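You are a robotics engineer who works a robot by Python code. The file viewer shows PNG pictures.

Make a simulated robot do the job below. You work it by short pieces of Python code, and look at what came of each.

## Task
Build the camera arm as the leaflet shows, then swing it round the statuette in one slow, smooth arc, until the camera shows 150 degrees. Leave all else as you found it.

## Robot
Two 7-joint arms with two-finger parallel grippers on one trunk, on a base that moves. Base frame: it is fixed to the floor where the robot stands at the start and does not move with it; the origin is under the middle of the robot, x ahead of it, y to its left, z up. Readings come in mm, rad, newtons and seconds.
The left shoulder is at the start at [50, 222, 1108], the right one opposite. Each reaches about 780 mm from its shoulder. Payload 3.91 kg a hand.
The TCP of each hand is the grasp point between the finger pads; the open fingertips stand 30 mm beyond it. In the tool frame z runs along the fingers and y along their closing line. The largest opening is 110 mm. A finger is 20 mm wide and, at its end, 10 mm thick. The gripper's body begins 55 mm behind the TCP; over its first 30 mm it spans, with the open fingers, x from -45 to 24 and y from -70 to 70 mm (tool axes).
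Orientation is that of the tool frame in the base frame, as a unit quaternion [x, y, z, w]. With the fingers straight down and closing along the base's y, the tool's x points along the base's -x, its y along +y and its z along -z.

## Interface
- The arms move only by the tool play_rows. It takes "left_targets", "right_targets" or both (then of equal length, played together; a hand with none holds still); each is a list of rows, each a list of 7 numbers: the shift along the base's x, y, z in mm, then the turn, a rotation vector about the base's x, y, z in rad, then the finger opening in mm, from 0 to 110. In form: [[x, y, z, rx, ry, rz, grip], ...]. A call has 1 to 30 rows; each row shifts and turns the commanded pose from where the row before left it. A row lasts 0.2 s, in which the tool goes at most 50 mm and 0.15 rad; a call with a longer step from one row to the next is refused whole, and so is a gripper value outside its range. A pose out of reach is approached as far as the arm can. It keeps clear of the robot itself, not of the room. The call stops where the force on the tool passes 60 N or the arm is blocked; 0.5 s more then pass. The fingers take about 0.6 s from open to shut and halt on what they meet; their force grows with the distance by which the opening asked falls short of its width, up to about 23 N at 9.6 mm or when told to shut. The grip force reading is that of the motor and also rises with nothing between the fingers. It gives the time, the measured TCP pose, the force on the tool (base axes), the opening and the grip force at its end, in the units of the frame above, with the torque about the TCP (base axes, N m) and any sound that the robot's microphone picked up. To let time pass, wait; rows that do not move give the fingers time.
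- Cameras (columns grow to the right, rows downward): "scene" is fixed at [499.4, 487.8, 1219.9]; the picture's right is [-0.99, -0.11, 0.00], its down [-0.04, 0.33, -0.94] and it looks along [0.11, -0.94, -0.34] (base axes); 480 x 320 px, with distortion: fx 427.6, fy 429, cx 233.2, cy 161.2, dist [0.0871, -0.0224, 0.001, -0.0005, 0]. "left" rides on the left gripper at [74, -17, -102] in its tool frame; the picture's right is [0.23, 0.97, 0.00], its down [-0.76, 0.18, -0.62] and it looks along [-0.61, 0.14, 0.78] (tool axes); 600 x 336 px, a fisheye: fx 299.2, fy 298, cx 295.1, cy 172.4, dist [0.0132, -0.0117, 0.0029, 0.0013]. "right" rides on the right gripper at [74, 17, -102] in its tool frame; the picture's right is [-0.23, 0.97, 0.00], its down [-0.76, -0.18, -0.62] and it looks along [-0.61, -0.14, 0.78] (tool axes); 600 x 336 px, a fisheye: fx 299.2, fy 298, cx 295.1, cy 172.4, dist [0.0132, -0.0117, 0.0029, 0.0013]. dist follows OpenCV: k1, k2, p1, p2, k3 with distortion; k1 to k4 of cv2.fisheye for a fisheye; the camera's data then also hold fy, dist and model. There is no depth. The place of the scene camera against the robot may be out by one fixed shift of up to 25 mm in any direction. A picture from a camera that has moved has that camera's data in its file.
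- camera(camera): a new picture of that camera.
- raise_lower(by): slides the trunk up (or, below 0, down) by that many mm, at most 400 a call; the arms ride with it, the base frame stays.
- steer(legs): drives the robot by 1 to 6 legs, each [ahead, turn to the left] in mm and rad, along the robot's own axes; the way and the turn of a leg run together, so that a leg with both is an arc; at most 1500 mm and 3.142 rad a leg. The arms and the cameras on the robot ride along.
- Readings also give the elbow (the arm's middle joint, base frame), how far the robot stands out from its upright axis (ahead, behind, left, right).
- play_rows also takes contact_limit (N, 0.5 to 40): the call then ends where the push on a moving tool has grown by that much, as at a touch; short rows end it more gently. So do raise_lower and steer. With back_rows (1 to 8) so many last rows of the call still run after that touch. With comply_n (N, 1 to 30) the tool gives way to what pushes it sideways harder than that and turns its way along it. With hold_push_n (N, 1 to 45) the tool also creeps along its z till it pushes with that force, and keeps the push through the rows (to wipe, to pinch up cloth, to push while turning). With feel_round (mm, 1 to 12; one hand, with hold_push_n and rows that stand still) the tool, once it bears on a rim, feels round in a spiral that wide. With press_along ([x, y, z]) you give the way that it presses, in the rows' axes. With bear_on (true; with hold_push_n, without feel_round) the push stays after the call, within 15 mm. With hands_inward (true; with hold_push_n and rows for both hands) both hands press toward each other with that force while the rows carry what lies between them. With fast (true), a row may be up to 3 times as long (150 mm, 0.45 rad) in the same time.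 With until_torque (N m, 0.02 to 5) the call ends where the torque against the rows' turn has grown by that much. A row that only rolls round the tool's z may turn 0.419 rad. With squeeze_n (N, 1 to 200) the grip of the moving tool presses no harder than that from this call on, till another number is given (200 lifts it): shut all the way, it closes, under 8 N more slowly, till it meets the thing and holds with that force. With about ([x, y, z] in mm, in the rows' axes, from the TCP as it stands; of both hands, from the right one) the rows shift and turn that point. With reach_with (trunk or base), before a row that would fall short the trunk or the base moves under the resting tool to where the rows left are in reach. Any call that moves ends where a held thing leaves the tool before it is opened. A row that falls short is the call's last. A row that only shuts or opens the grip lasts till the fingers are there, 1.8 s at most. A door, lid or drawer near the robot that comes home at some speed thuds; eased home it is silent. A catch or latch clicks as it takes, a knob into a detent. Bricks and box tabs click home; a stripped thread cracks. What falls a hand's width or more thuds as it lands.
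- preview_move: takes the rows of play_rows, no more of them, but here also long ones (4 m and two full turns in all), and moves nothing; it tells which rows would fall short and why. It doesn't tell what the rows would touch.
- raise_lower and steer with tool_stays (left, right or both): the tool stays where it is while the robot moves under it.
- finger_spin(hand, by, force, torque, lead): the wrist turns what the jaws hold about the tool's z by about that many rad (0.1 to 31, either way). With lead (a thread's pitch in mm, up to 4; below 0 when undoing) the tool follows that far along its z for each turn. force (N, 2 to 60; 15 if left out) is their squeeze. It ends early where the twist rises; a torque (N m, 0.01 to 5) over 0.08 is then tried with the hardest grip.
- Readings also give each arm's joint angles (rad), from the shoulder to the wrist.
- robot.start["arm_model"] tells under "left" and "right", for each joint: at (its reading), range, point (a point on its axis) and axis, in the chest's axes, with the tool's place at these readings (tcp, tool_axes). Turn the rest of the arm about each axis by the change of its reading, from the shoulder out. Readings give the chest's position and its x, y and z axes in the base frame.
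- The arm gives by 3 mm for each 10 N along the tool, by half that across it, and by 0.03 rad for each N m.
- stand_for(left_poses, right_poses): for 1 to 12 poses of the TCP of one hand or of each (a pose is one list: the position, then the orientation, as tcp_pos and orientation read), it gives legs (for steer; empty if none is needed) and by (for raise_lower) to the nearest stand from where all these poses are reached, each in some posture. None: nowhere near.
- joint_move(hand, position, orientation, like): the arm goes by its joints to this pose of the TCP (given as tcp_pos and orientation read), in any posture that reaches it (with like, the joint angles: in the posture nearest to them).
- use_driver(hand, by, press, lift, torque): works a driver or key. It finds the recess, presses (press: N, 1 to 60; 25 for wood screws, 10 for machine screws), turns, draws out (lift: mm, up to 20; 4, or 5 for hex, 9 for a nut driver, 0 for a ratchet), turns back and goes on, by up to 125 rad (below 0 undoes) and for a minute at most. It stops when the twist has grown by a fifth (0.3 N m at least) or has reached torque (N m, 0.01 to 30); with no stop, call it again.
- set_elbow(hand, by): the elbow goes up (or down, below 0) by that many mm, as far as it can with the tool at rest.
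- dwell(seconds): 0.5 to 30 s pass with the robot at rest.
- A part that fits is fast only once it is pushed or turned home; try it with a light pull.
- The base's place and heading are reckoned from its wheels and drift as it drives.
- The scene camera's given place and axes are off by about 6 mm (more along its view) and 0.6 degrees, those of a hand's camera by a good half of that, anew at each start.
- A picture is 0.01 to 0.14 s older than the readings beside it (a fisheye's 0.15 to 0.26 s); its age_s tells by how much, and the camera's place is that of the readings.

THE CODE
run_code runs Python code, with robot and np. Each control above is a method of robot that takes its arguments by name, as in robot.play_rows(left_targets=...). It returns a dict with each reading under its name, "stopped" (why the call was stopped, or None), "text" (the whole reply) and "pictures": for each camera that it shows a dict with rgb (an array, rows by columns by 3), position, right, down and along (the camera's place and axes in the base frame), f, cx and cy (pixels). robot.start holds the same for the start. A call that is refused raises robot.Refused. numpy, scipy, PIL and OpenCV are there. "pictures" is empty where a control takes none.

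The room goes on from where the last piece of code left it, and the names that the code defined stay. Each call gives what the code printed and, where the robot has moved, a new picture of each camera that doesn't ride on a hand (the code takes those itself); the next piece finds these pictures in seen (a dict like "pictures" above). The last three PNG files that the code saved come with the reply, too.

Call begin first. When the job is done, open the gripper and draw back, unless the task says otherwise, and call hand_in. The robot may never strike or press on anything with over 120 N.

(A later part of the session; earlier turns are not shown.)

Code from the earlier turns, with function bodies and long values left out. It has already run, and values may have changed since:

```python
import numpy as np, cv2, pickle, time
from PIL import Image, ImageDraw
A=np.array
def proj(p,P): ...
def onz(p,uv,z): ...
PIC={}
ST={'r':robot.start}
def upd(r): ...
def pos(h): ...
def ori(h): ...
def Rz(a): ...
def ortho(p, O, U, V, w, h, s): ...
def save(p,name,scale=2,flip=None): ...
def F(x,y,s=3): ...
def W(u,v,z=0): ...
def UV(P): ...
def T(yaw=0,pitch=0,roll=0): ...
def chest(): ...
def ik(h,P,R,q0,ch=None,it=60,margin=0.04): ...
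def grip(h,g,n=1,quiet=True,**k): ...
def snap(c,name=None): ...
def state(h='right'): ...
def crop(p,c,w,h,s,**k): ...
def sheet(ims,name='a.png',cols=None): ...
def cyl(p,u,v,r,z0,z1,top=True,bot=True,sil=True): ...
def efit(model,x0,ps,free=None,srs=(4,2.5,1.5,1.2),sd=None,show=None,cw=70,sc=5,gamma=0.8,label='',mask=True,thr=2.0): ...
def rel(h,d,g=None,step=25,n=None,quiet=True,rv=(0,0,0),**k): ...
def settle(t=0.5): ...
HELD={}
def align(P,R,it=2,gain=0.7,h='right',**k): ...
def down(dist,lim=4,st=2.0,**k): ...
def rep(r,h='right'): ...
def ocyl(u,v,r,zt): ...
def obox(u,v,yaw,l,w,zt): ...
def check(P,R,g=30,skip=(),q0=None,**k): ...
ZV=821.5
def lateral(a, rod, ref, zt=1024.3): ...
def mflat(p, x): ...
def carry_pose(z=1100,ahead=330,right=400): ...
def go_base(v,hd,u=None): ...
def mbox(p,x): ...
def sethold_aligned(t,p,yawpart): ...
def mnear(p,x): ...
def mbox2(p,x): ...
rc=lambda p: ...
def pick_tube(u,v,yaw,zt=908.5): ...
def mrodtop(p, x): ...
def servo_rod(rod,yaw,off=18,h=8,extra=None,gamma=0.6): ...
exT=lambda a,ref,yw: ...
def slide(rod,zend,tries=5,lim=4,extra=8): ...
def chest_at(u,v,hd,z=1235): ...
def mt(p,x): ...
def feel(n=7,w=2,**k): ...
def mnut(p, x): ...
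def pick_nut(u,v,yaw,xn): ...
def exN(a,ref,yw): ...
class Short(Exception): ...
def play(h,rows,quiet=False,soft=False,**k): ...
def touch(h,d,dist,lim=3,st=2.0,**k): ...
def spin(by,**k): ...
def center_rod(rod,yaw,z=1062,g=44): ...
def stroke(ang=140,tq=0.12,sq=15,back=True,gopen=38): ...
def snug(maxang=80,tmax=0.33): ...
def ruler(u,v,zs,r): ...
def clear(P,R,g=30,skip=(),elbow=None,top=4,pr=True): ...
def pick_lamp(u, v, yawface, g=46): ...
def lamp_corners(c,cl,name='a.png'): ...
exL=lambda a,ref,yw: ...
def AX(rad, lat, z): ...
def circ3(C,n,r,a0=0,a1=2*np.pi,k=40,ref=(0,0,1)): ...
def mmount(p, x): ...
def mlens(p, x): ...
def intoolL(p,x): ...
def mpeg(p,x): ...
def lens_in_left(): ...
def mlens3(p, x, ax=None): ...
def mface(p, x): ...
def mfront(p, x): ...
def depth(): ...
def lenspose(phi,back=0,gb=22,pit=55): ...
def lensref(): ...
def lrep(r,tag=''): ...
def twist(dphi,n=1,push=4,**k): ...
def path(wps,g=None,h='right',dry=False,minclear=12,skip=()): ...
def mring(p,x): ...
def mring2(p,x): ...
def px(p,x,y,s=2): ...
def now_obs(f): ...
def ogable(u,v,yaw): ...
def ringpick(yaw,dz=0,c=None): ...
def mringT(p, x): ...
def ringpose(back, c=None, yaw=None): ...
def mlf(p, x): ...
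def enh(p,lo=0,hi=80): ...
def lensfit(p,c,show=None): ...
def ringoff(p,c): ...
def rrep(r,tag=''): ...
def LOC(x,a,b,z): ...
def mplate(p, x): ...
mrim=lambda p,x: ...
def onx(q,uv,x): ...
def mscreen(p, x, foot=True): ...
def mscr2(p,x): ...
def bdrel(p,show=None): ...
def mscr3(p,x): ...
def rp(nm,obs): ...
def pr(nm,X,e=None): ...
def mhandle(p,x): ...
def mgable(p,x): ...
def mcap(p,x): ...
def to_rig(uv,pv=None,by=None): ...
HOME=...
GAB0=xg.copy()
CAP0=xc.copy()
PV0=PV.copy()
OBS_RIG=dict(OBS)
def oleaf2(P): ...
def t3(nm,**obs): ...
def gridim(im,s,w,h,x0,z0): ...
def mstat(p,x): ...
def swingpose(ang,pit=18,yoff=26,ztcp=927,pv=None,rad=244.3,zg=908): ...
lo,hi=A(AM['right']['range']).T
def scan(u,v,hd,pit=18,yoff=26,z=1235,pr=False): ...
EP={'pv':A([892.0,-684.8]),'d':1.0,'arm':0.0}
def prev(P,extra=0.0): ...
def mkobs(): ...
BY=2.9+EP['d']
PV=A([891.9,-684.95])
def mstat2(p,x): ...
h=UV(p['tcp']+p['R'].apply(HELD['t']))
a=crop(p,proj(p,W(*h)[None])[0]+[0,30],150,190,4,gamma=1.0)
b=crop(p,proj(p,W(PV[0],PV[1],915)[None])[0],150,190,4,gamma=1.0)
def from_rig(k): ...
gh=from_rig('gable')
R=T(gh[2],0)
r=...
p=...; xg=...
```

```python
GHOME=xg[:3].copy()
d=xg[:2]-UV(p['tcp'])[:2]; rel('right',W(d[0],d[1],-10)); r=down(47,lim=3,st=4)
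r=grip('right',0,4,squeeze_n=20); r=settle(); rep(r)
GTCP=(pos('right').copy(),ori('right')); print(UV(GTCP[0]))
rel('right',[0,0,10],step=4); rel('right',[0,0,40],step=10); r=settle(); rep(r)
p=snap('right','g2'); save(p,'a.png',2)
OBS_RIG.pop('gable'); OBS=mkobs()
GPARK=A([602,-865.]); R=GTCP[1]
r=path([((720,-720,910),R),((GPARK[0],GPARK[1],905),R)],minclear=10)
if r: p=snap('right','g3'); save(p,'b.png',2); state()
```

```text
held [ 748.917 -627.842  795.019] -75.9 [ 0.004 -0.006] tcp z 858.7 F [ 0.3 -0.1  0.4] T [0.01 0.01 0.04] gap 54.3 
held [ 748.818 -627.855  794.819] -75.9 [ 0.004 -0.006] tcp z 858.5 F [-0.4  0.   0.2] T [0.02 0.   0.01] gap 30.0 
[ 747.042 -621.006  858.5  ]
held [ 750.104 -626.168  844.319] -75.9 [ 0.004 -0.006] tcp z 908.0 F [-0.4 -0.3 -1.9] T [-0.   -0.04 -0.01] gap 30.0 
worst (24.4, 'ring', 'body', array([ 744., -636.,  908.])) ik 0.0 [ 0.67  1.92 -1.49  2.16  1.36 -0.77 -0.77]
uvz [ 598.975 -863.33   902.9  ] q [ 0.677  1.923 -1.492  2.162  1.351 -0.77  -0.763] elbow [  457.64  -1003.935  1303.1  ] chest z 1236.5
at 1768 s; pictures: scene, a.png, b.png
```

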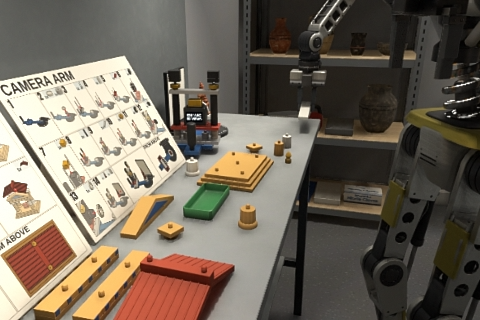

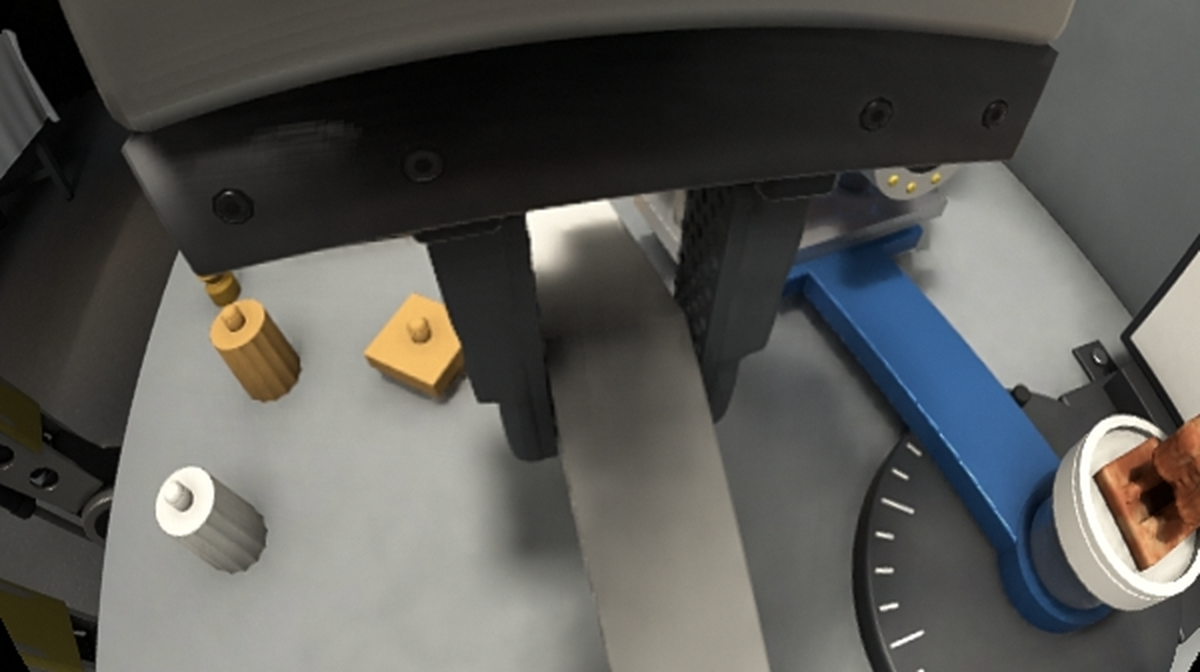

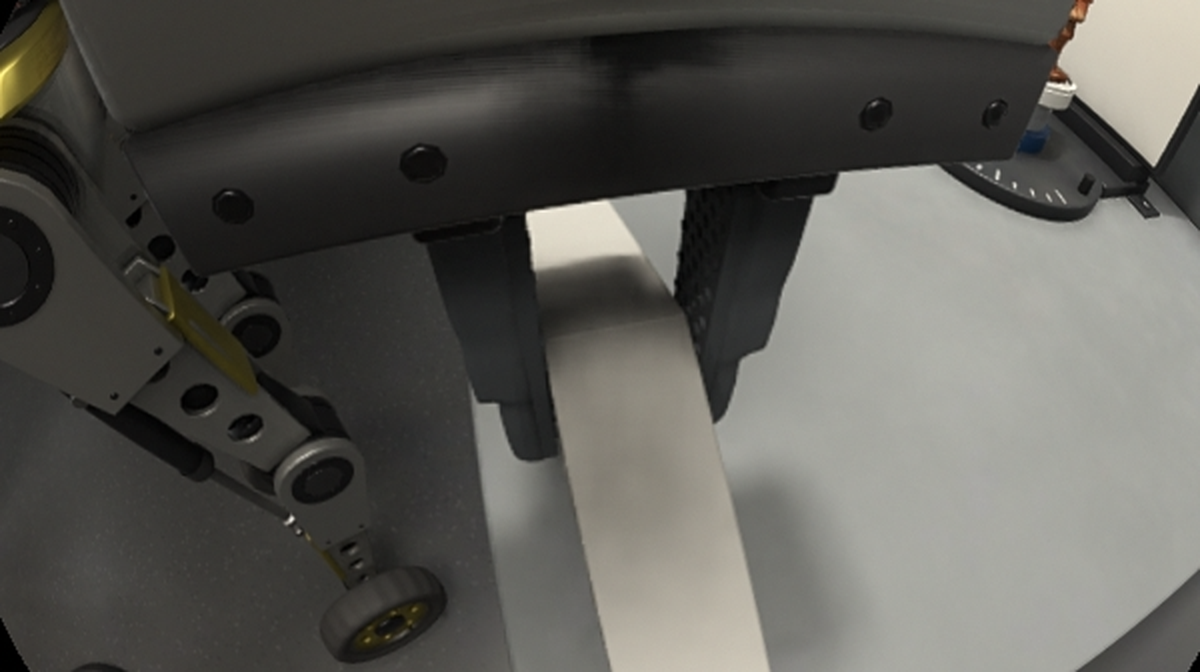

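```python
print([UV(onz(PIC['g3'],F(*c,2),ZV)).round() for c in [(472,405),(510,665),(1195,572)]])
align(W(608,-863,872),GTCP[1],step=12); r=down(18,lim=2.5,st=1.5); r=settle(); rep(r)
GPK=(pos('right').copy(),ori('right'))
grip('right',54,3); rel('right',[0,0,60],step=15); settle()
p=snap('right','g4'); g0=GAB0.copy(); g0[:3]=[*UV(GPK[0])[:2],GHOME[2]]; xg=efit(mgable,g0,[p],free=[0,1,2],srs=(3,2,1.5))
OBS['gable']=now_obs(ogable(*xg[:3])); OBS_EXTRA={'gable':OBS['gable']}
ch=from_rig('cap')
for yw in (ch[2],ch[2]-90,ch[2]+90): print(yw,end=' '); check(W(ch[0],ch[1],854),T(yw,0),54,skip=('table','cap'))
R=T(ch[2],0)
r=path([((670,-720,935),T(75,0)),((ch[0],ch[1],905),R)],g=54,minclear=10)
if r:
    p=snap('right','c1'); sh=[]; c0_=CAP0.copy(); c0_[:3]=ch; xc=efit(mcap,c0_,[p],free=[0,1,2],srs=(3,2,1.5),show=sh,cw=200,sc=4); print(UV(p['tcp'])); sheet(sh,'a.png',1)
```

```text
[array([ 557., -825.,  822.]), array([ 562., -916.,  822.]), array([ 827., -964.,  822.])]
held [ 609.788 -872.085  796.219] -75.9 [ 0.004 -0.006] tcp z 859.9 F [-0.1 -0.6 -2.2] T [-0.03 -0.03  0.01] gap 30.0 STOP
  > stopped in row 12 (right hand): the force on the tool changed by as much as was asked
held [ 609.788 -872.085  796.219] -75.9 [ 0.004 -0.006] tcp z 859.9 F [-0.2 -0.8 -1.8] T [-0.03 -0.02 -0.04] gap 30.0 
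 [ 608.9  -865.13   93.68   85.11   15.1   830.2   862.37] med 0.32
57.116304124419536 ik 0.2 [ 0.83  0.82 -1.21  1.68  1.07 -1.42  0.34] elbow [ 605. -828. 1096.] [(18.4, 'bar', 'body'), (19.1, 'cols', 'fingers'), (19.4, 'lampN', 'body'), (20.9, 'red', 'body')]
-32.883695875580464 ik 0.1 [ 0.83  0.82 -1.21  1.68  1.07 -1.42  1.91] elbow [ 605. -827. 1096.] [(16.6, 'lampN', 'body'), (16.8, 'bar', 'body'), (20.9, 'red', 'body'), (21.6, 'nutN', 'body')]
147.11630412441954 ik 0.0 [ 0.83  0.82 -1.2   1.68  1.07 -1.42 -1.23] elbow [ 605. -828. 1096.] [(32.6, 'lampN', 'body2'), (35.0, 'red', 'body'), (35.3, 'bar', 'body'), (37.5, 'cols', 'fingers')]
worst (18.4, 'bar', 'body', array([ 687., -556.,  905.])) ik 0.0 [ 0.92  0.87 -1.19  1.78  1.15 -1.52  0.38]
 [ 687.56 -555.86   57.15   32.59  837.85] med 0.13
[ 686.006 -556.896  905.49 ]
at 1781 s; pictures: scene, a.png
```

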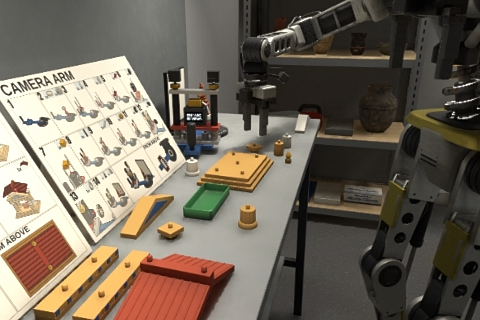

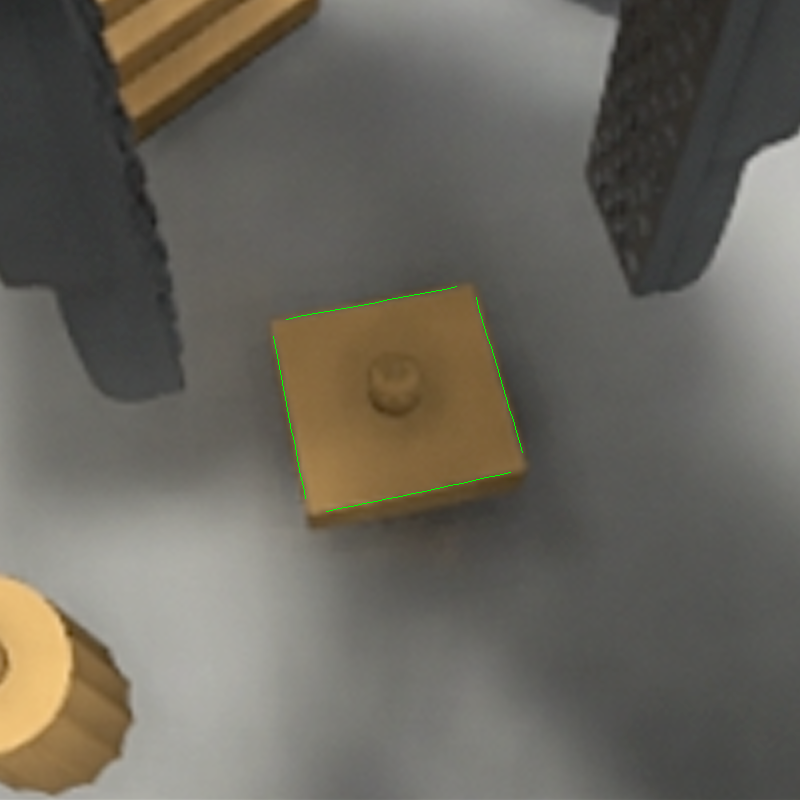

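```python
CHOME=xc[:3].copy()
d=xc[:2]-UV(p['tcp'])[:2]; rel('right',W(d[0],d[1],-10)); r=down(40,lim=3,st=4)
r=grip('right',0,4,squeeze_n=15); r=settle(); rep(r)
CTCP=(pos('right').copy(),ori('right')); print(UV(CTCP[0]))
p=snap('right','c2'); a=crop(p,(300,150),240,200,3)
rel('right',[0,0,10],step=4); rel('right',[0,0,45],step=10); r=settle(); rep(r)
p=snap('right','c3'); b=crop(p,(300,150),240,200,3); sheet([a,b],'a.png',2)
OBS_RIG.pop('cap'); OBS=dict(mkobs(),**OBS_EXTRA); R=CTCP[1]
r=path([((690,-700,915),R),((687,-912,905),R),((687,-912,868),R)],minclear=10)
if r:
    r=down(18,lim=2.5,st=1.5); r=settle(); rep(r); CPK=(pos('right').copy(),ori('right'))
    p=snap('right','c4'); save(p,'b.png',2)
```

```text
held [ 683.842 -561.988  790.815] -112.1 [0.006 0.004] tcp z 854.4 F [-0.1 -0.3  0.3] T [-0.01 -0.02  0.  ] gap 53.8 
held [ 683.979 -561.396  790.755] -112.1 [ 0.007 -0.004] tcp z 854.4 F [ 0.2  0.  -1.1] T [-0.01 -0.   -0.01] gap 32.3 
[ 687.01  -554.651  854.4  ]
held [ 686.285 -561.286  845.055] -112.1 [ 0.007 -0.004] tcp z 908.7 F [ 0.4  0.1 -0.9] T [ 0.03  0.   -0.01] gap 32.3 
worst (18.0, 'table', 'fingers', array([ 687., -912.,  868.])) ik 0.0 [ 0.61  1.73 -1.39  1.71  1.62 -0.8  -0.5 ]
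held [ 683.2   -918.204  791.64 ] -111.8 [ 0.009 -0.008] tcp z 855.3 F [-0.4 -0.4  0.2] T [-0.01 -0.01  0.01] gap 32.3 STOP
  > stopped in row 11 (right hand): the force on the tool changed by as much as was asked
held [ 683.299 -918.19   791.64 ] -111.8 [ 0.009 -0.008] tcp z 855.3 F [-0.2 -0.2  0. ] T [0.   0.   0.02] gap 32.3
at 1796 s; pictures: scene, a.png, b.png
```

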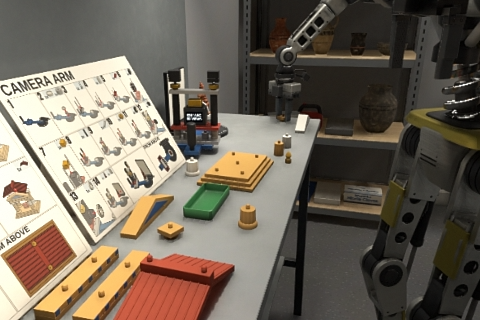

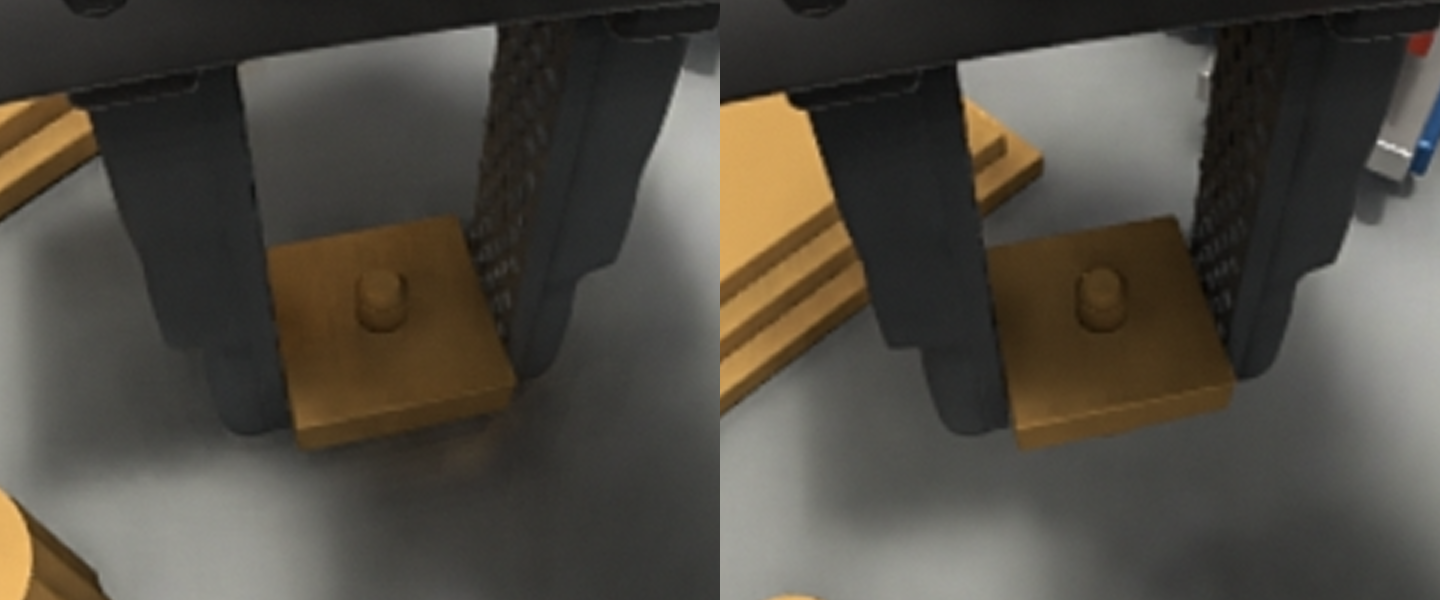

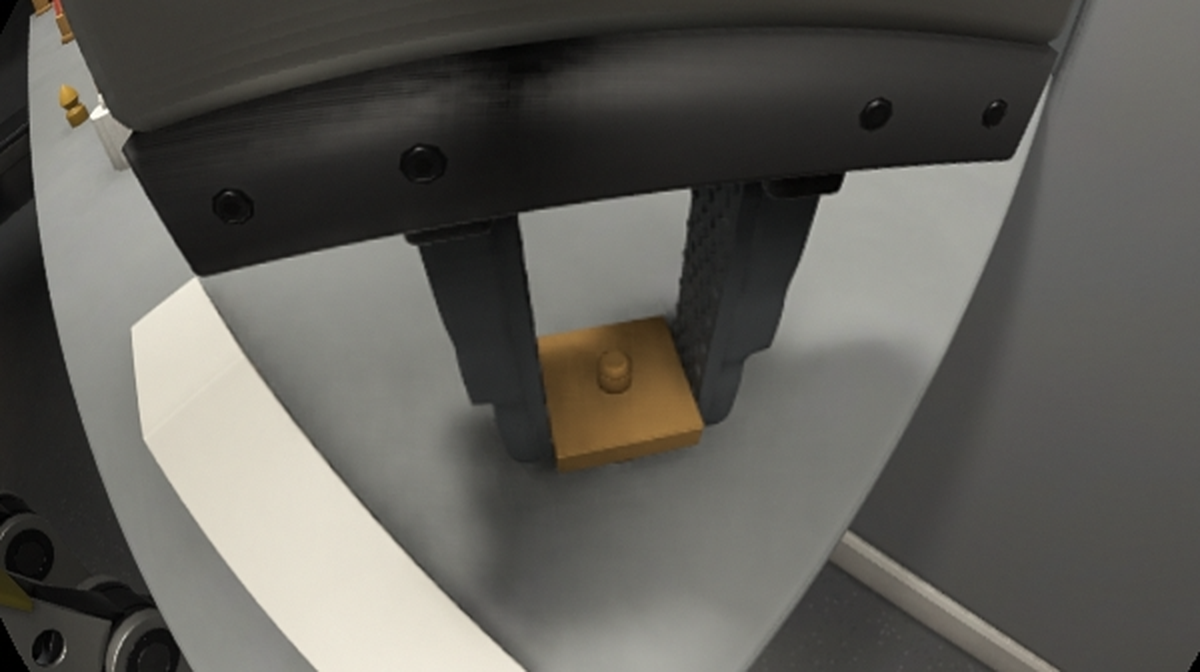

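```python
grip('right',52,3); rel('right',[0,0,70],step=15); settle()
p=snap('right','c5'); c0_=CAP0.copy(); c0_[:3]=[*UV(CPK[0])[:2],CHOME[2]]; xcp=efit(mcap,c0_,[p],free=[0,1,2],srs=(3,2,1.5))
OBS_EXTRA['cap']=now_obs(obox(xcp[0],xcp[1],xcp[2],33,33,846)); OBS=dict(mkobs(),**OBS_EXTRA)
A0=13.9+EP['d']
def scan2(pit,yoff,ztcp=927,pr=False,zc=None):
    global OBS
    c,Rc=chest(); c=c.copy()
    if zc: c[2]=zc
    q=A([1.2,0.6,-1.3,1.2,1.1,-1.7,2.0]); Qs=[]; em=0; worst=(1e9,)
    for ang in np.arange(A0,A0+156,5):
        P,R=swingpose(ang,pit,yoff,ztcp); q,e,pts=ik('right',P,R,q,(c,Rc),it=100); Qs.append(q); em=max(em,e)
        EP['arm']=ang-A0; cl=clear(P,R,24,('handle',),UV(pts[3]),pr=False)
        if cl[0][0]<worst[0]: worst=cl[0]+(round(ang),)
        if pr: print(round(ang),round(e,1),q.round(2),UV(pts[3]).round(),cl[:2])
    EP['arm']=0
    Qs=A(Qs); mg=np.minimum(Qs-lo,hi-Qs).min(0)
    print((pit,yoff),round(em,1),'elbow %.2f..%.2f'%(Qs[:,3].min(),Qs[:,3].max()),'margins',mg.round(2),'maxstep',np.abs(np.diff(Qs,axis=0)).max().round(2),worst)
for pit,yoff in [(18,26),(14,26),(10,26),(18,15),(14,15),(14,0),(22,26)]: scan2(pit,yoff)
scan2(16,24,pr=True)
```

```text
[ 686.19 -911.7    57.94   32.59  837.85] med 0.12
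(18, 26) 0.2 elbow 0.39..2.34 margins [1.71 0.65 0.98 0.17 0.75 0.4  0.83] maxstep 0.38 (2.4, 'lampN', 'body', 15)
(14, 26) 0.1 elbow 0.58..2.31 margins [1.71 0.67 1.04 0.21 0.86 0.42 0.95] maxstep 0.28 (0.0, 'lampN', 'body', 15)
(10, 26) 0.2 elbow 0.71..2.26 margins [1.72 0.69 1.09 0.25 0.97 0.43 1.06] maxstep 0.23 (0.0, 'bar', 'body', 15)
(18, 15) 0.1 elbow 0.57..2.35 margins [1.69 0.58 0.99 0.16 0.74 0.34 0.89] maxstep 0.29 (15.4, 'lampN', 'body', 15)
(14, 15) 0.2 elbow 0.67..2.31 margins [1.7  0.62 1.05 0.2  0.86 0.37 0.92] maxstep 0.25 (9.5, 'lampN', 'body', 15)
(14, 0) 0.1 elbow 0.47..2.32 margins [1.68 0.53 1.07 0.19 0.87 0.31 0.71] maxstep 0.33 (16.7, 'leaflet', 'body', 15)
(22, 26) 4.8 elbow 0.07..2.38 margins [1.7  0.63 0.91 0.04 0.64 0.37 0.66] maxstep 0.57 (8.4, 'lampN', 'body', 15)
15 0.0 [ 1.26  0.25 -1.34  0.76  0.99 -1.55  1.93] [ 628. -638. 1149.] [(1.7, 'lampN', 'body'), (6.1, 'bar', 'body')]
20 0.1 [ 1.23  0.35 -1.35  0.99  0.99 -1.58  1.97] [ 635. -667. 1143.] [(1.7, 'lampN', 'body'), (6.1, 'bar', 'body')]
25 0.0 [ 1.2   0.43 -1.36  1.17  0.99 -1.6   1.98] [ 638. -692. 1139.] [(1.7, 'lampN', 'body'), (6.1, 'bar', 'body')]
30 0.0 [ 1.18  0.5  -1.37  1.33  0.98 -1.61  1.97] [ 640. -714. 1136.] [(1.7, 'lampN', 'body'), (6.1, 'bar', 'body')]
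35 0.0 [ 1.17  0.57 -1.38  1.48  0.98 -1.61  1.96] [ 640. -735. 1135.] [(1.7, 'lampN', 'body'), (6.1, 'bar', 'body')]
40 0.0 [ 1.15  0.64 -1.39  1.61  0.97 -1.61  1.94] [ 639. -756. 1135.] [(1.7, 'lampN', 'body'), (6.1, 'bar', 'body')]
45 0.0 [ 1.13  0.71 -1.4   1.73  0.96 -1.59  1.91] [ 637. -777. 1137.] [(1.8, 'lampN', 'body'), (6.1, 'bar', 'body')]
50 0.0 [ 1.12  0.78 -1.42  1.84  0.95 -1.57  1.87] [ 633. -798. 1139.] [(1.8, 'lampN', 'body'), (6.2, 'bar', 'body')]
55 0.0 [ 1.1   0.86 -1.43  1.94  0.94 -1.55  1.82] [ 629. -820. 1143.] [(1.8, 'lampN', 'body'), (6.2, 'bar', 'body')]
60 0.0 [ 1.09  0.94 -1.45  2.04  0.92 -1.51  1.76] [ 622. -842. 1148.] [(1.8, 'lampN', 'body'), (6.2, 'bar', 'body')]
65 0.0 [ 1.08  1.02 -1.46  2.12  0.91 -1.47  1.69] [ 614. -865. 1155.] [(1.8, 'lampN', 'body'), (6.2, 'bar', 'body')]
70 0.0 [ 1.06  1.11 -1.47  2.19  0.9  -1.41  1.61] [ 603. -888. 1164.] [(1.8, 'lampN', 'body'), (6.2, 'bar', 'body')]
75 0.0 [ 1.05  1.21 -1.49  2.25  0.88 -1.35  1.51] [ 590. -911. 1174.] [(1.9, 'lampN', 'body'), (6.2, 'bar', 'body')]
80 0.0 [ 1.04  1.31 -1.5   2.29  0.88 -1.27  1.39] [ 574. -933. 1186.] [(1.9, 'lampN', 'body'), (6.2, 'bar', 'body')]
85 0.0 [ 1.02  1.41 -1.52  2.32  0.88 -1.18  1.26] [ 556. -953. 1200.] [(1.9, 'lampN', 'body'), (6.3, 'bar', 'body')]
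90 0.0 [ 1.01  1.51 -1.53  2.33  0.9  -1.09  1.12] [ 537. -971. 1215.] [(1.9, 'lampN', 'body'), (6.3, 'bar', 'body')]
95 0.0 [ 1.    1.6  -1.55  2.32  0.94 -0.99  0.95] [ 519. -984. 1229.] [(1.9, 'lampN', 'body'), (6.3, 'bar', 'body')]
100 0.0 [ 0.99  1.68 -1.55  2.3   1.01 -0.9   0.76] [ 501. -995. 1242.] [(1.9, 'lampN', 'body'), (6.3, 'bar', 'body')]
105 0.0 [ 0.98  1.75 -1.56  2.26  1.1  -0.83  0.54] [  486. -1002.  1253.] [(1.9, 'lampN', 'body'), (6.3, 'bar', 'body')]
110 0.0 [ 0.96  1.8  -1.55  2.21  1.21 -0.76  0.31] [  475. -1006.  1262.] [(1.9, 'lampN', 'body'), (6.3, 'bar', 'body')]
115 0.0 [ 0.95  1.83 -1.55  2.14  1.35 -0.72  0.06] [  468. -1008.  1268.] [(1.9, 'lampN', 'body'), (6.3, 'bar', 'body')]
120 0.0 [ 0.95  1.84 -1.54  2.06  1.5  -0.71 -0.19] [  464. -1009.  1271.] [(1.9, 'lampN', 'body'), (6.3, 'bar', 'body')]
125 0.0 [ 0.95  1.85 -1.54  1.97  1.64 -0.72 -0.44] [  464. -1010.  1271.] [(1.9, 'lampN', 'body'), (6.3, 'bar', 'body')]
130 0.0 [ 0.97  1.83 -1.55  1.87  1.76 -0.76 -0.67] [  467. -1009.  1267.] [(1.9, 'lampN', 'body'), (6.3, 'bar', 'body')]
135 0.0 [ 0.99  1.81 -1.55  1.76  1.85 -0.81 -0.88] [  472. -1007.  1262.] [(1.9, 'lampN', 'body'), (6.4, 'bar', 'body')]
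140 0.0 [ 1.01  1.77 -1.55  1.64  1.93 -0.88 -1.06] [  481. -1004.  1255.] [(1.9, 'lampN', 'body'), (6.4, 'bar', 'body')]
145 0.0 [ 1.03  1.72 -1.55  1.52  1.99 -0.95 -1.23] [ 493. -999. 1247.] [(1.9, 'lampN', 'body'), (6.4, 'bar', 'body')]
150 0.0 [ 1.05  1.65 -1.54  1.38  2.03 -1.03 -1.39] [ 507. -991. 1237.] [(1.9, 'lampN', 'body'), (6.4, 'bar', 'body')]
155 0.0 [ 1.06  1.58 -1.53  1.22  2.05 -1.11 -1.55] [ 524. -981. 1227.] [(1.9, 'lampN', 'body'), (6.4, 'bar', 'body')]
160 0.0 [ 1.08  1.49 -1.51  1.04  2.06 -1.2  -1.7 ] [ 543. -966. 1215.] [(1.9, 'lampN', 'body'), (6.4, 'bar', 'body')]
165 0.1 [ 1.11  1.37 -1.49  0.83  2.05 -1.3  -1.86] [ 565. -945. 1201.] [(1.9, 'lampN', 'body'), (6.4, 'bar', 'body')]
170 0.0 [ 1.14  1.21 -1.48  0.52  2.02 -1.42 -2.06] [ 594. -910. 1185.] [(1.9, 'lampN', 'body'), (6.3, 'bar', 'body')]
(16, 24) 0.1 elbow 0.52..2.33 margins [1.71 0.65 1.01 0.18 0.8  0.4  0.94] maxstep 0.31 (1.7, 'lampN', 'body', 15)
at 1799 s; pictures: scene
```

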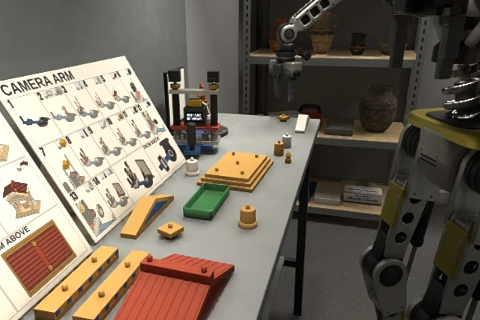

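```python
PV=A([892.5,-685.4]); EP['pv']=PV.copy(); OBS=dict(mkobs(),**OBS_EXTRA)
def arc_rows(P0,total,g,pv=None,ease=(0.35,0.8),n=26):
    pv=PV if pv is None else pv; C=W(pv[0],pv[1],0); e=list(ease); sg=np.sign(total)
    steps=A(e+[(abs(total)-2*sum(e))/n]*n+e[::-1])*sg; rows=[]; P=A(P0,float)
    for s_ in steps:
        Pn=C+Rz(s_).apply(P-C); rows.append(list(map(float,Pn-P))+[0.,0.,float(np.radians(s_)),float(g)]); P=Pn
    return rows
for dz in (40,60,130):
    w=(1e9,)
    for ang in np.arange(A0,A0+152,3):
        P,R=swingpose(ang,18,17); P=P+[0,0,dz]; c=clear(P,R,30,pr=False)[0]
        if c[0]<w[0]: w=c+(round(ang),)
    print(dz,w)
P,R=swingpose(A0+150.6,18,17); P=P+[0,0,40]; print(UV(P))
r=path([((720,-915,975),T(65,10)),(UV(P),R)],g=30)
state()
rows=arc_rows(pos('right'),-150.6,30)
pv_=robot.preview_move(right_targets=rows); print(pv_['text'][:600])
```

```text
40 (13.0, 'lampN', 'body', 15)
60 (15.4, 'lampN', 'body', 15)
130 (25.0, 'lampN', 'fingers', 27)
[ 831.601 -928.086  967.   ]
worst (60.3, 'cap', 'fingers', array([ 695., -912.,  937.])) ik 0.1 [ 0.9   1.43 -1.09  0.89  1.94 -1.4  -1.71]
uvz [ 831.456 -926.652  966.4  ] q [ 0.888  1.421 -1.075  0.881  1.93  -1.405 -1.712] elbow [ 552.697 -956.168 1204.2  ] chest z 1234.6
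every row is in reach
at 1802 s; pictures: scene
```

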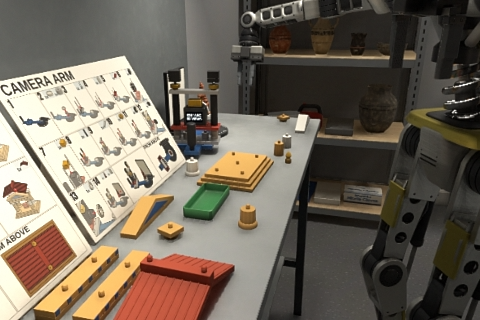

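```python
t0=ST['r']['clock'] if 'clock' in ST['r'] else None; print(t0,[k for k in ST['r'].keys()])
Ps=pos('right').copy(); Pend=Ps+np.sum(A(rows)[:,:3],0)
r=upd(robot.play_rows(right_targets=rows,contact_limit=8)); print(r['text'][:1500])
print('err',pos('right')-Pend); state()
p=snap('right','h0'); save(p,'a.png',2)
```

```text
1802.2 ['stopped', 'text', 'clock', 'left_tcp_pos', 'left_orientation', 'left_wrist_force', 'left_mean force', 'left_torque', 'left_finger_gap', 'left_grip_force', 'left_joint angles', 'left_elbow', 'right_tcp_pos', 'right_orientation', 'right_wrist_force', 'right_mean force', 'right_torque', 'right_finger_gap', 'right_grip_force', 'right_joint angles', 'right_elbow', 'trunk travel left (down, up)', 'robot x, y, heading', 'stands out', 'chest position', 'chest axes', 'pictures']
clock: 1829.2
left_tcp_pos: [294.4, -245.1, 1130.2]
left_orientation: [-0.201, 0.98, -0.002, -0.001]
left_wrist_force: [-0.3, -0.2, -0.4]
left_torque: [-0.01, -0.02, -0.01]
left_finger_gap: 109.9
left_grip_force: 0.2
left_joint angles: [1.302, 1.19, -0.895, 2.37, -1.321, 1.936, -1.943]
left_elbow: [89.9, -65.9, 1213.9]
right_tcp_pos: [760.6, -552.4, 967.3]
right_orientation: [0.534, 0.831, -0.086, 0.132]
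right_wrist_force: [0.0, 0.8, -0.3]
right_torque: [-0.04, 0.0, -0.01]
right_finger_gap: 30.3
right_grip_force: 0.0
right_joint angles: [1.237, 0.202, -1.065, 0.749, 0.745, -1.737, 1.962]
right_elbow: [530.2, -703.7, 1147.0]
right joints allow a turn about the tool's z of: [1.047, -5.061]
trunk travel left (down, up): [-477.0, 5.0]
robot x, y, heading: [122.1, -591.4, 0.397]
stands out: [656.0, 293.0, 560.0, 338.0]
chest position: [125.9, -588.6, 1234.6]
chest axes: [[0.9216, 0.3882, 0.0], [-0.3882, 0.9216, 0.0], [0.0, 0.0001, 1.0]]
err [ 0.465 -0.323  0.9  ]
uvz [ 827.756 -445.509  967.3  ] q [ 1.237  0.202 -1.065  0.749  0.745 -1.737  1.962] elbow [ 619.705 -626.315 1147.   ] chest z 1234.6
at 1829 s; pictures: scene, a.png
```

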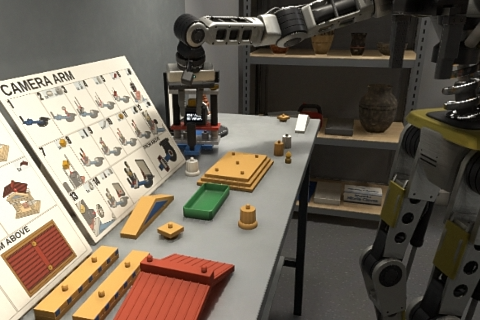

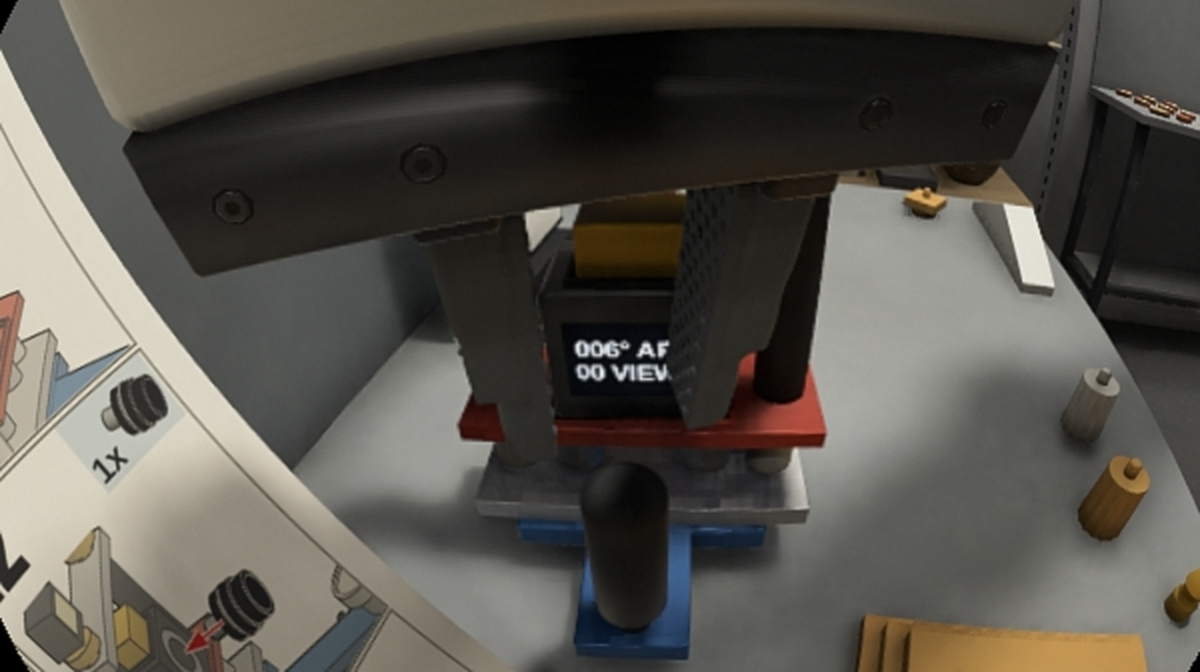

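```python
def disp(p,ang,pv,s=14,rad=194.5):
    a=np.radians(ang); o=A([-np.sin(a),np.cos(a),0]); rt=A([-np.cos(a),-np.sin(a),0])
    C=A([pv[0],pv[1],921.])+o*rad
    return Image.fromarray(ortho(p,W(*(C-rt*28+[0,0,18])),W(*rt),[0,0,-1],56,36,s))
ims=[disp(PIC['d1'],13.9,PV0),disp(PIC['m4'],13.9,PV0),disp(PIC['h0'],A0,PV)]
sheet(ims,'a.png',2)
sh=[]; a=np.radians(A0); H0=A([PV[0]-244.3*np.sin(a),PV[1]+244.3*np.cos(a)])
def mhandle2(p,x): return cyl(p,x[0],x[1],x[2],x[3],x[4],bot=False,top=False)
hd=efit(mhandle2,[H0[0],H0[1],11.6,862,912],[enh(PIC['h0'],0,120)],free=[0,1,2],sd=[9,1,1,1,1],show=sh,cw=130,sc=4); print(H0); sheet(sh,'b.png',1)
```

```text
[ 829.95 -449.29   11.82  862.    912.  ] med 0.17
[ 829.682 -449.314]
at 1829 s; pictures: a.png, b.png
```

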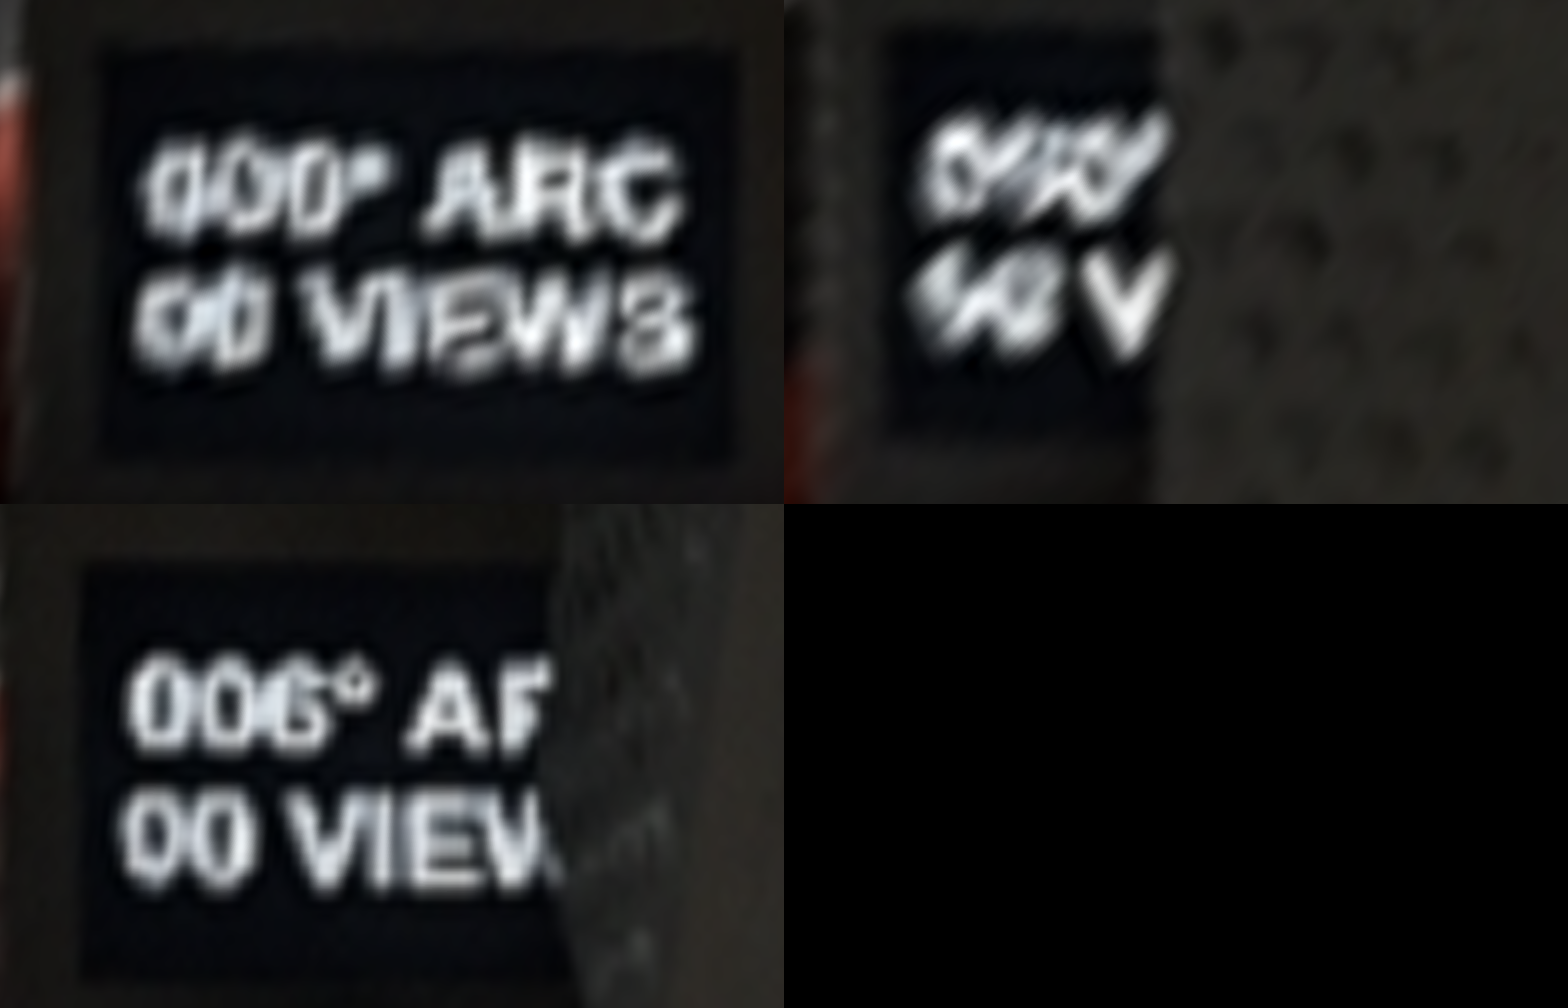

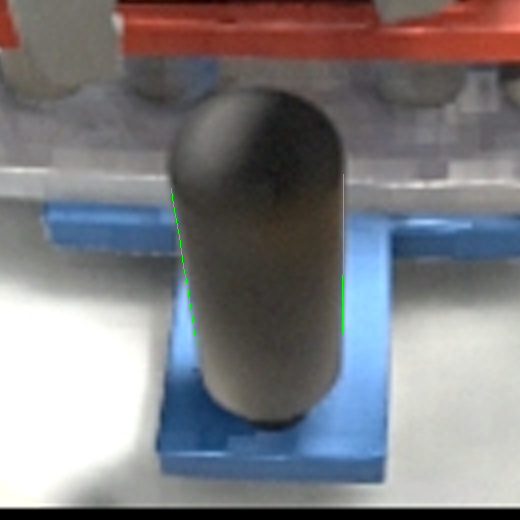

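```python
p=PIC['h0']
P,R=swingpose(A0,18,15,ztcp=923,zg=903)
off=W(*(np.r_[hd[:2]-H0,0])); P=P+off
check(P,R,38,skip=('handle',))
align(P+[0,0,32],R,grip=38,step=10)
r=down(32,lim=3,st=2); r=settle(); rep(r)
p=snap('right','h1'); save(p,'a.png',2)
def mhandle3(p,x): return cyl(p,x[0],x[1],x[2],x[3],x[4],bot=False,top=False)
sh=[]; hd1=efit(mhandle3,[hd[0],hd[1],11.8,860,895],[enh(p,0,120)],free=[0,1],sd=[9,1,1,1,1],show=sh,cw=150,sc=4); sheet(sh,'b.png',1)
print('handle in tool',p['R'].inv().apply(W(hd1[0],hd1[1],903)-p['tcp']))
```

```text
ik 0.1 [ 1.19  0.15 -1.08  0.63  0.72 -1.63  1.99] elbow [ 614. -614. 1133.] [(15.5, 'leaflet', 'fingers'), (15.7, 'lampN', 'body'), (18.3, 'bar', 'body'), (20.7, 'nutN', 'body')]
held [ 832.781 -457.124  860.252] 130.6 [-0.161  0.268] tcp z 923.0 F [ 0.  -0.3 -0.3] T [-0.    0.01  0.02] gap 38.2 
held [ 832.741 -456.827  860.552] 130.6 [-0.161  0.268] tcp z 923.3 F [1.2 0.4 0.6] T [0.   0.   0.03] gap 38.2 
 [ 829.7  -449.21   11.8   860.    895.  ] med 0.15
handle in tool [ 2.976  0.069 21.102]
at 1836 s; pictures: scene, a.png, b.png
```

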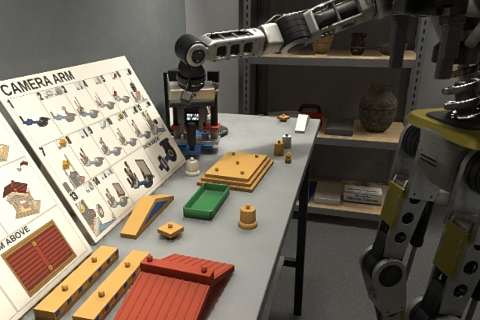

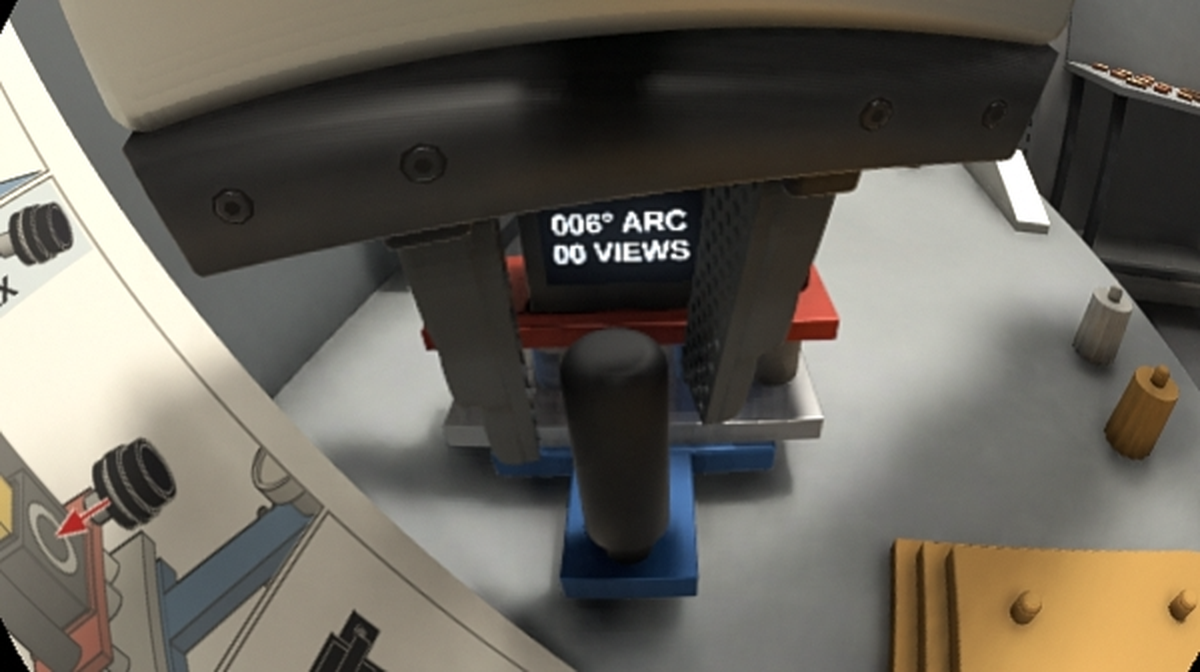

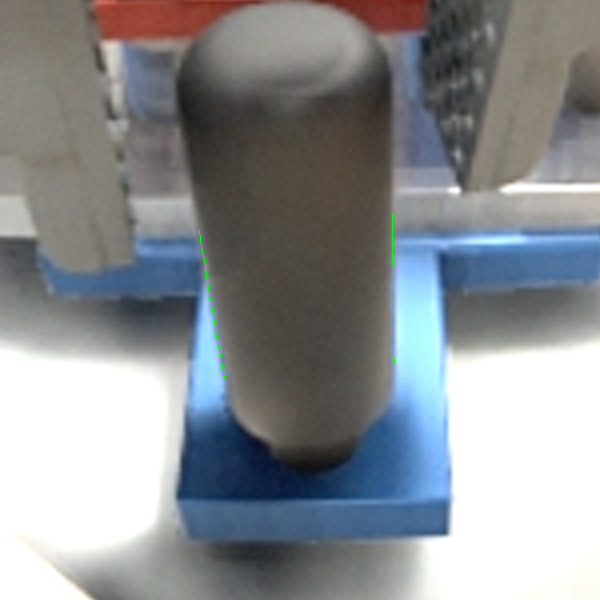

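```python
grip('right',30,1); r=grip('right',0,4,squeeze_n=12); r=settle(); rep(r); print(r['right_grip_force'])
p=snap('right','h2'); crop(p,(292,215),110,90,8).save('a.png')
Pm=(pos('right')+p['tcp'])/2
rows=arc_rows(Pm,145.0,0); print(np.round(A(rows)[[0,1,2,3,27,28,29]],3)); print(robot.preview_move(right_targets=rows)['text'][:400]); state()
```

```text
held [ 831.825 -456.52   862.031] 130.9 [-0.157  0.268] tcp z 924.8 F [-0.4 -0.2 -0.6] T [-0.06  0.06 -0.02] gap 23.3 
11.8
[[ -1.507  -0.202   0.      0.      0.      0.006   0.   ]
 [ -3.44   -0.497  -0.      0.      0.      0.014   0.   ]
 [-23.372  -4.698   0.      0.      0.      0.096   0.   ]
 [-22.816  -6.912   0.      0.      0.      0.096   0.   ]
 [ 20.344 -12.429   0.      0.      0.      0.096   0.   ]
 [  3.061  -1.647  -0.      0.      0.      0.014   0.   ]
 [  1.347  -0.707   0.      0.      0.      0.006   0.   ]]
every row is in reach
uvz [ 826.644 -444.751  924.8  ] q [ 1.194  0.145 -1.065  0.614  0.71  -1.632  1.972] elbow [ 613.638 -611.293 1132.6  ] chest z 1234.6
at 1839 s; pictures: scene, a.png
```

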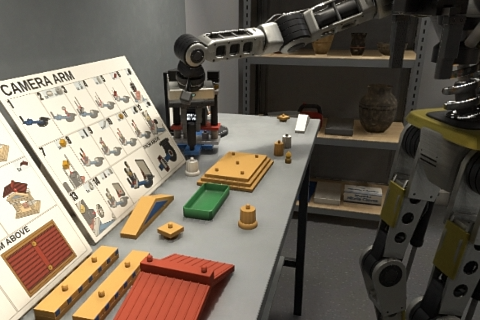

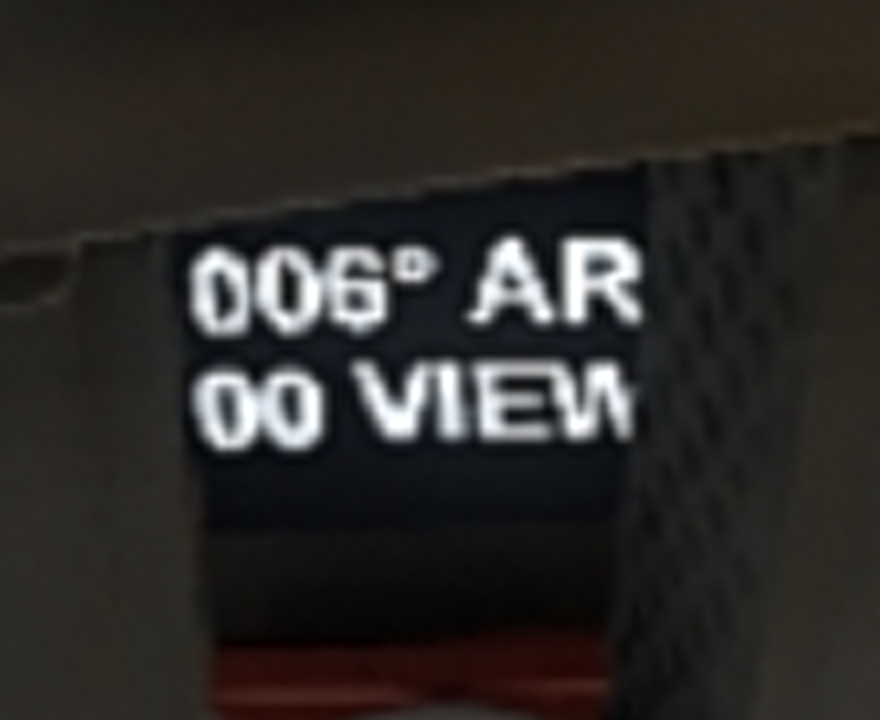

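```python
SW0=(pos('right').copy(),ori('right'))
r=upd(robot.play_rows(right_targets=rows,contact_limit=30))
p=snap('right','h3'); crop(p,(292,215),110,90,8).save('a.png'); save(p,'b.png',2)
rep(r); print(r['clock'],'turned',np.degrees((ori('right')*SW0[1].inv()).as_rotvec())[2])
```

```text
held [ 809.236 -905.723  861.143] -84.5 [-0.02  -0.311] tcp z 923.9 F [-0.9 -1.1 -0.5] T [-0.01 -0.    0.05] gap 23.3 
1864.4 turned 144.7684880493703
at 1864 s; pictures: scene, a.png, b.png
```

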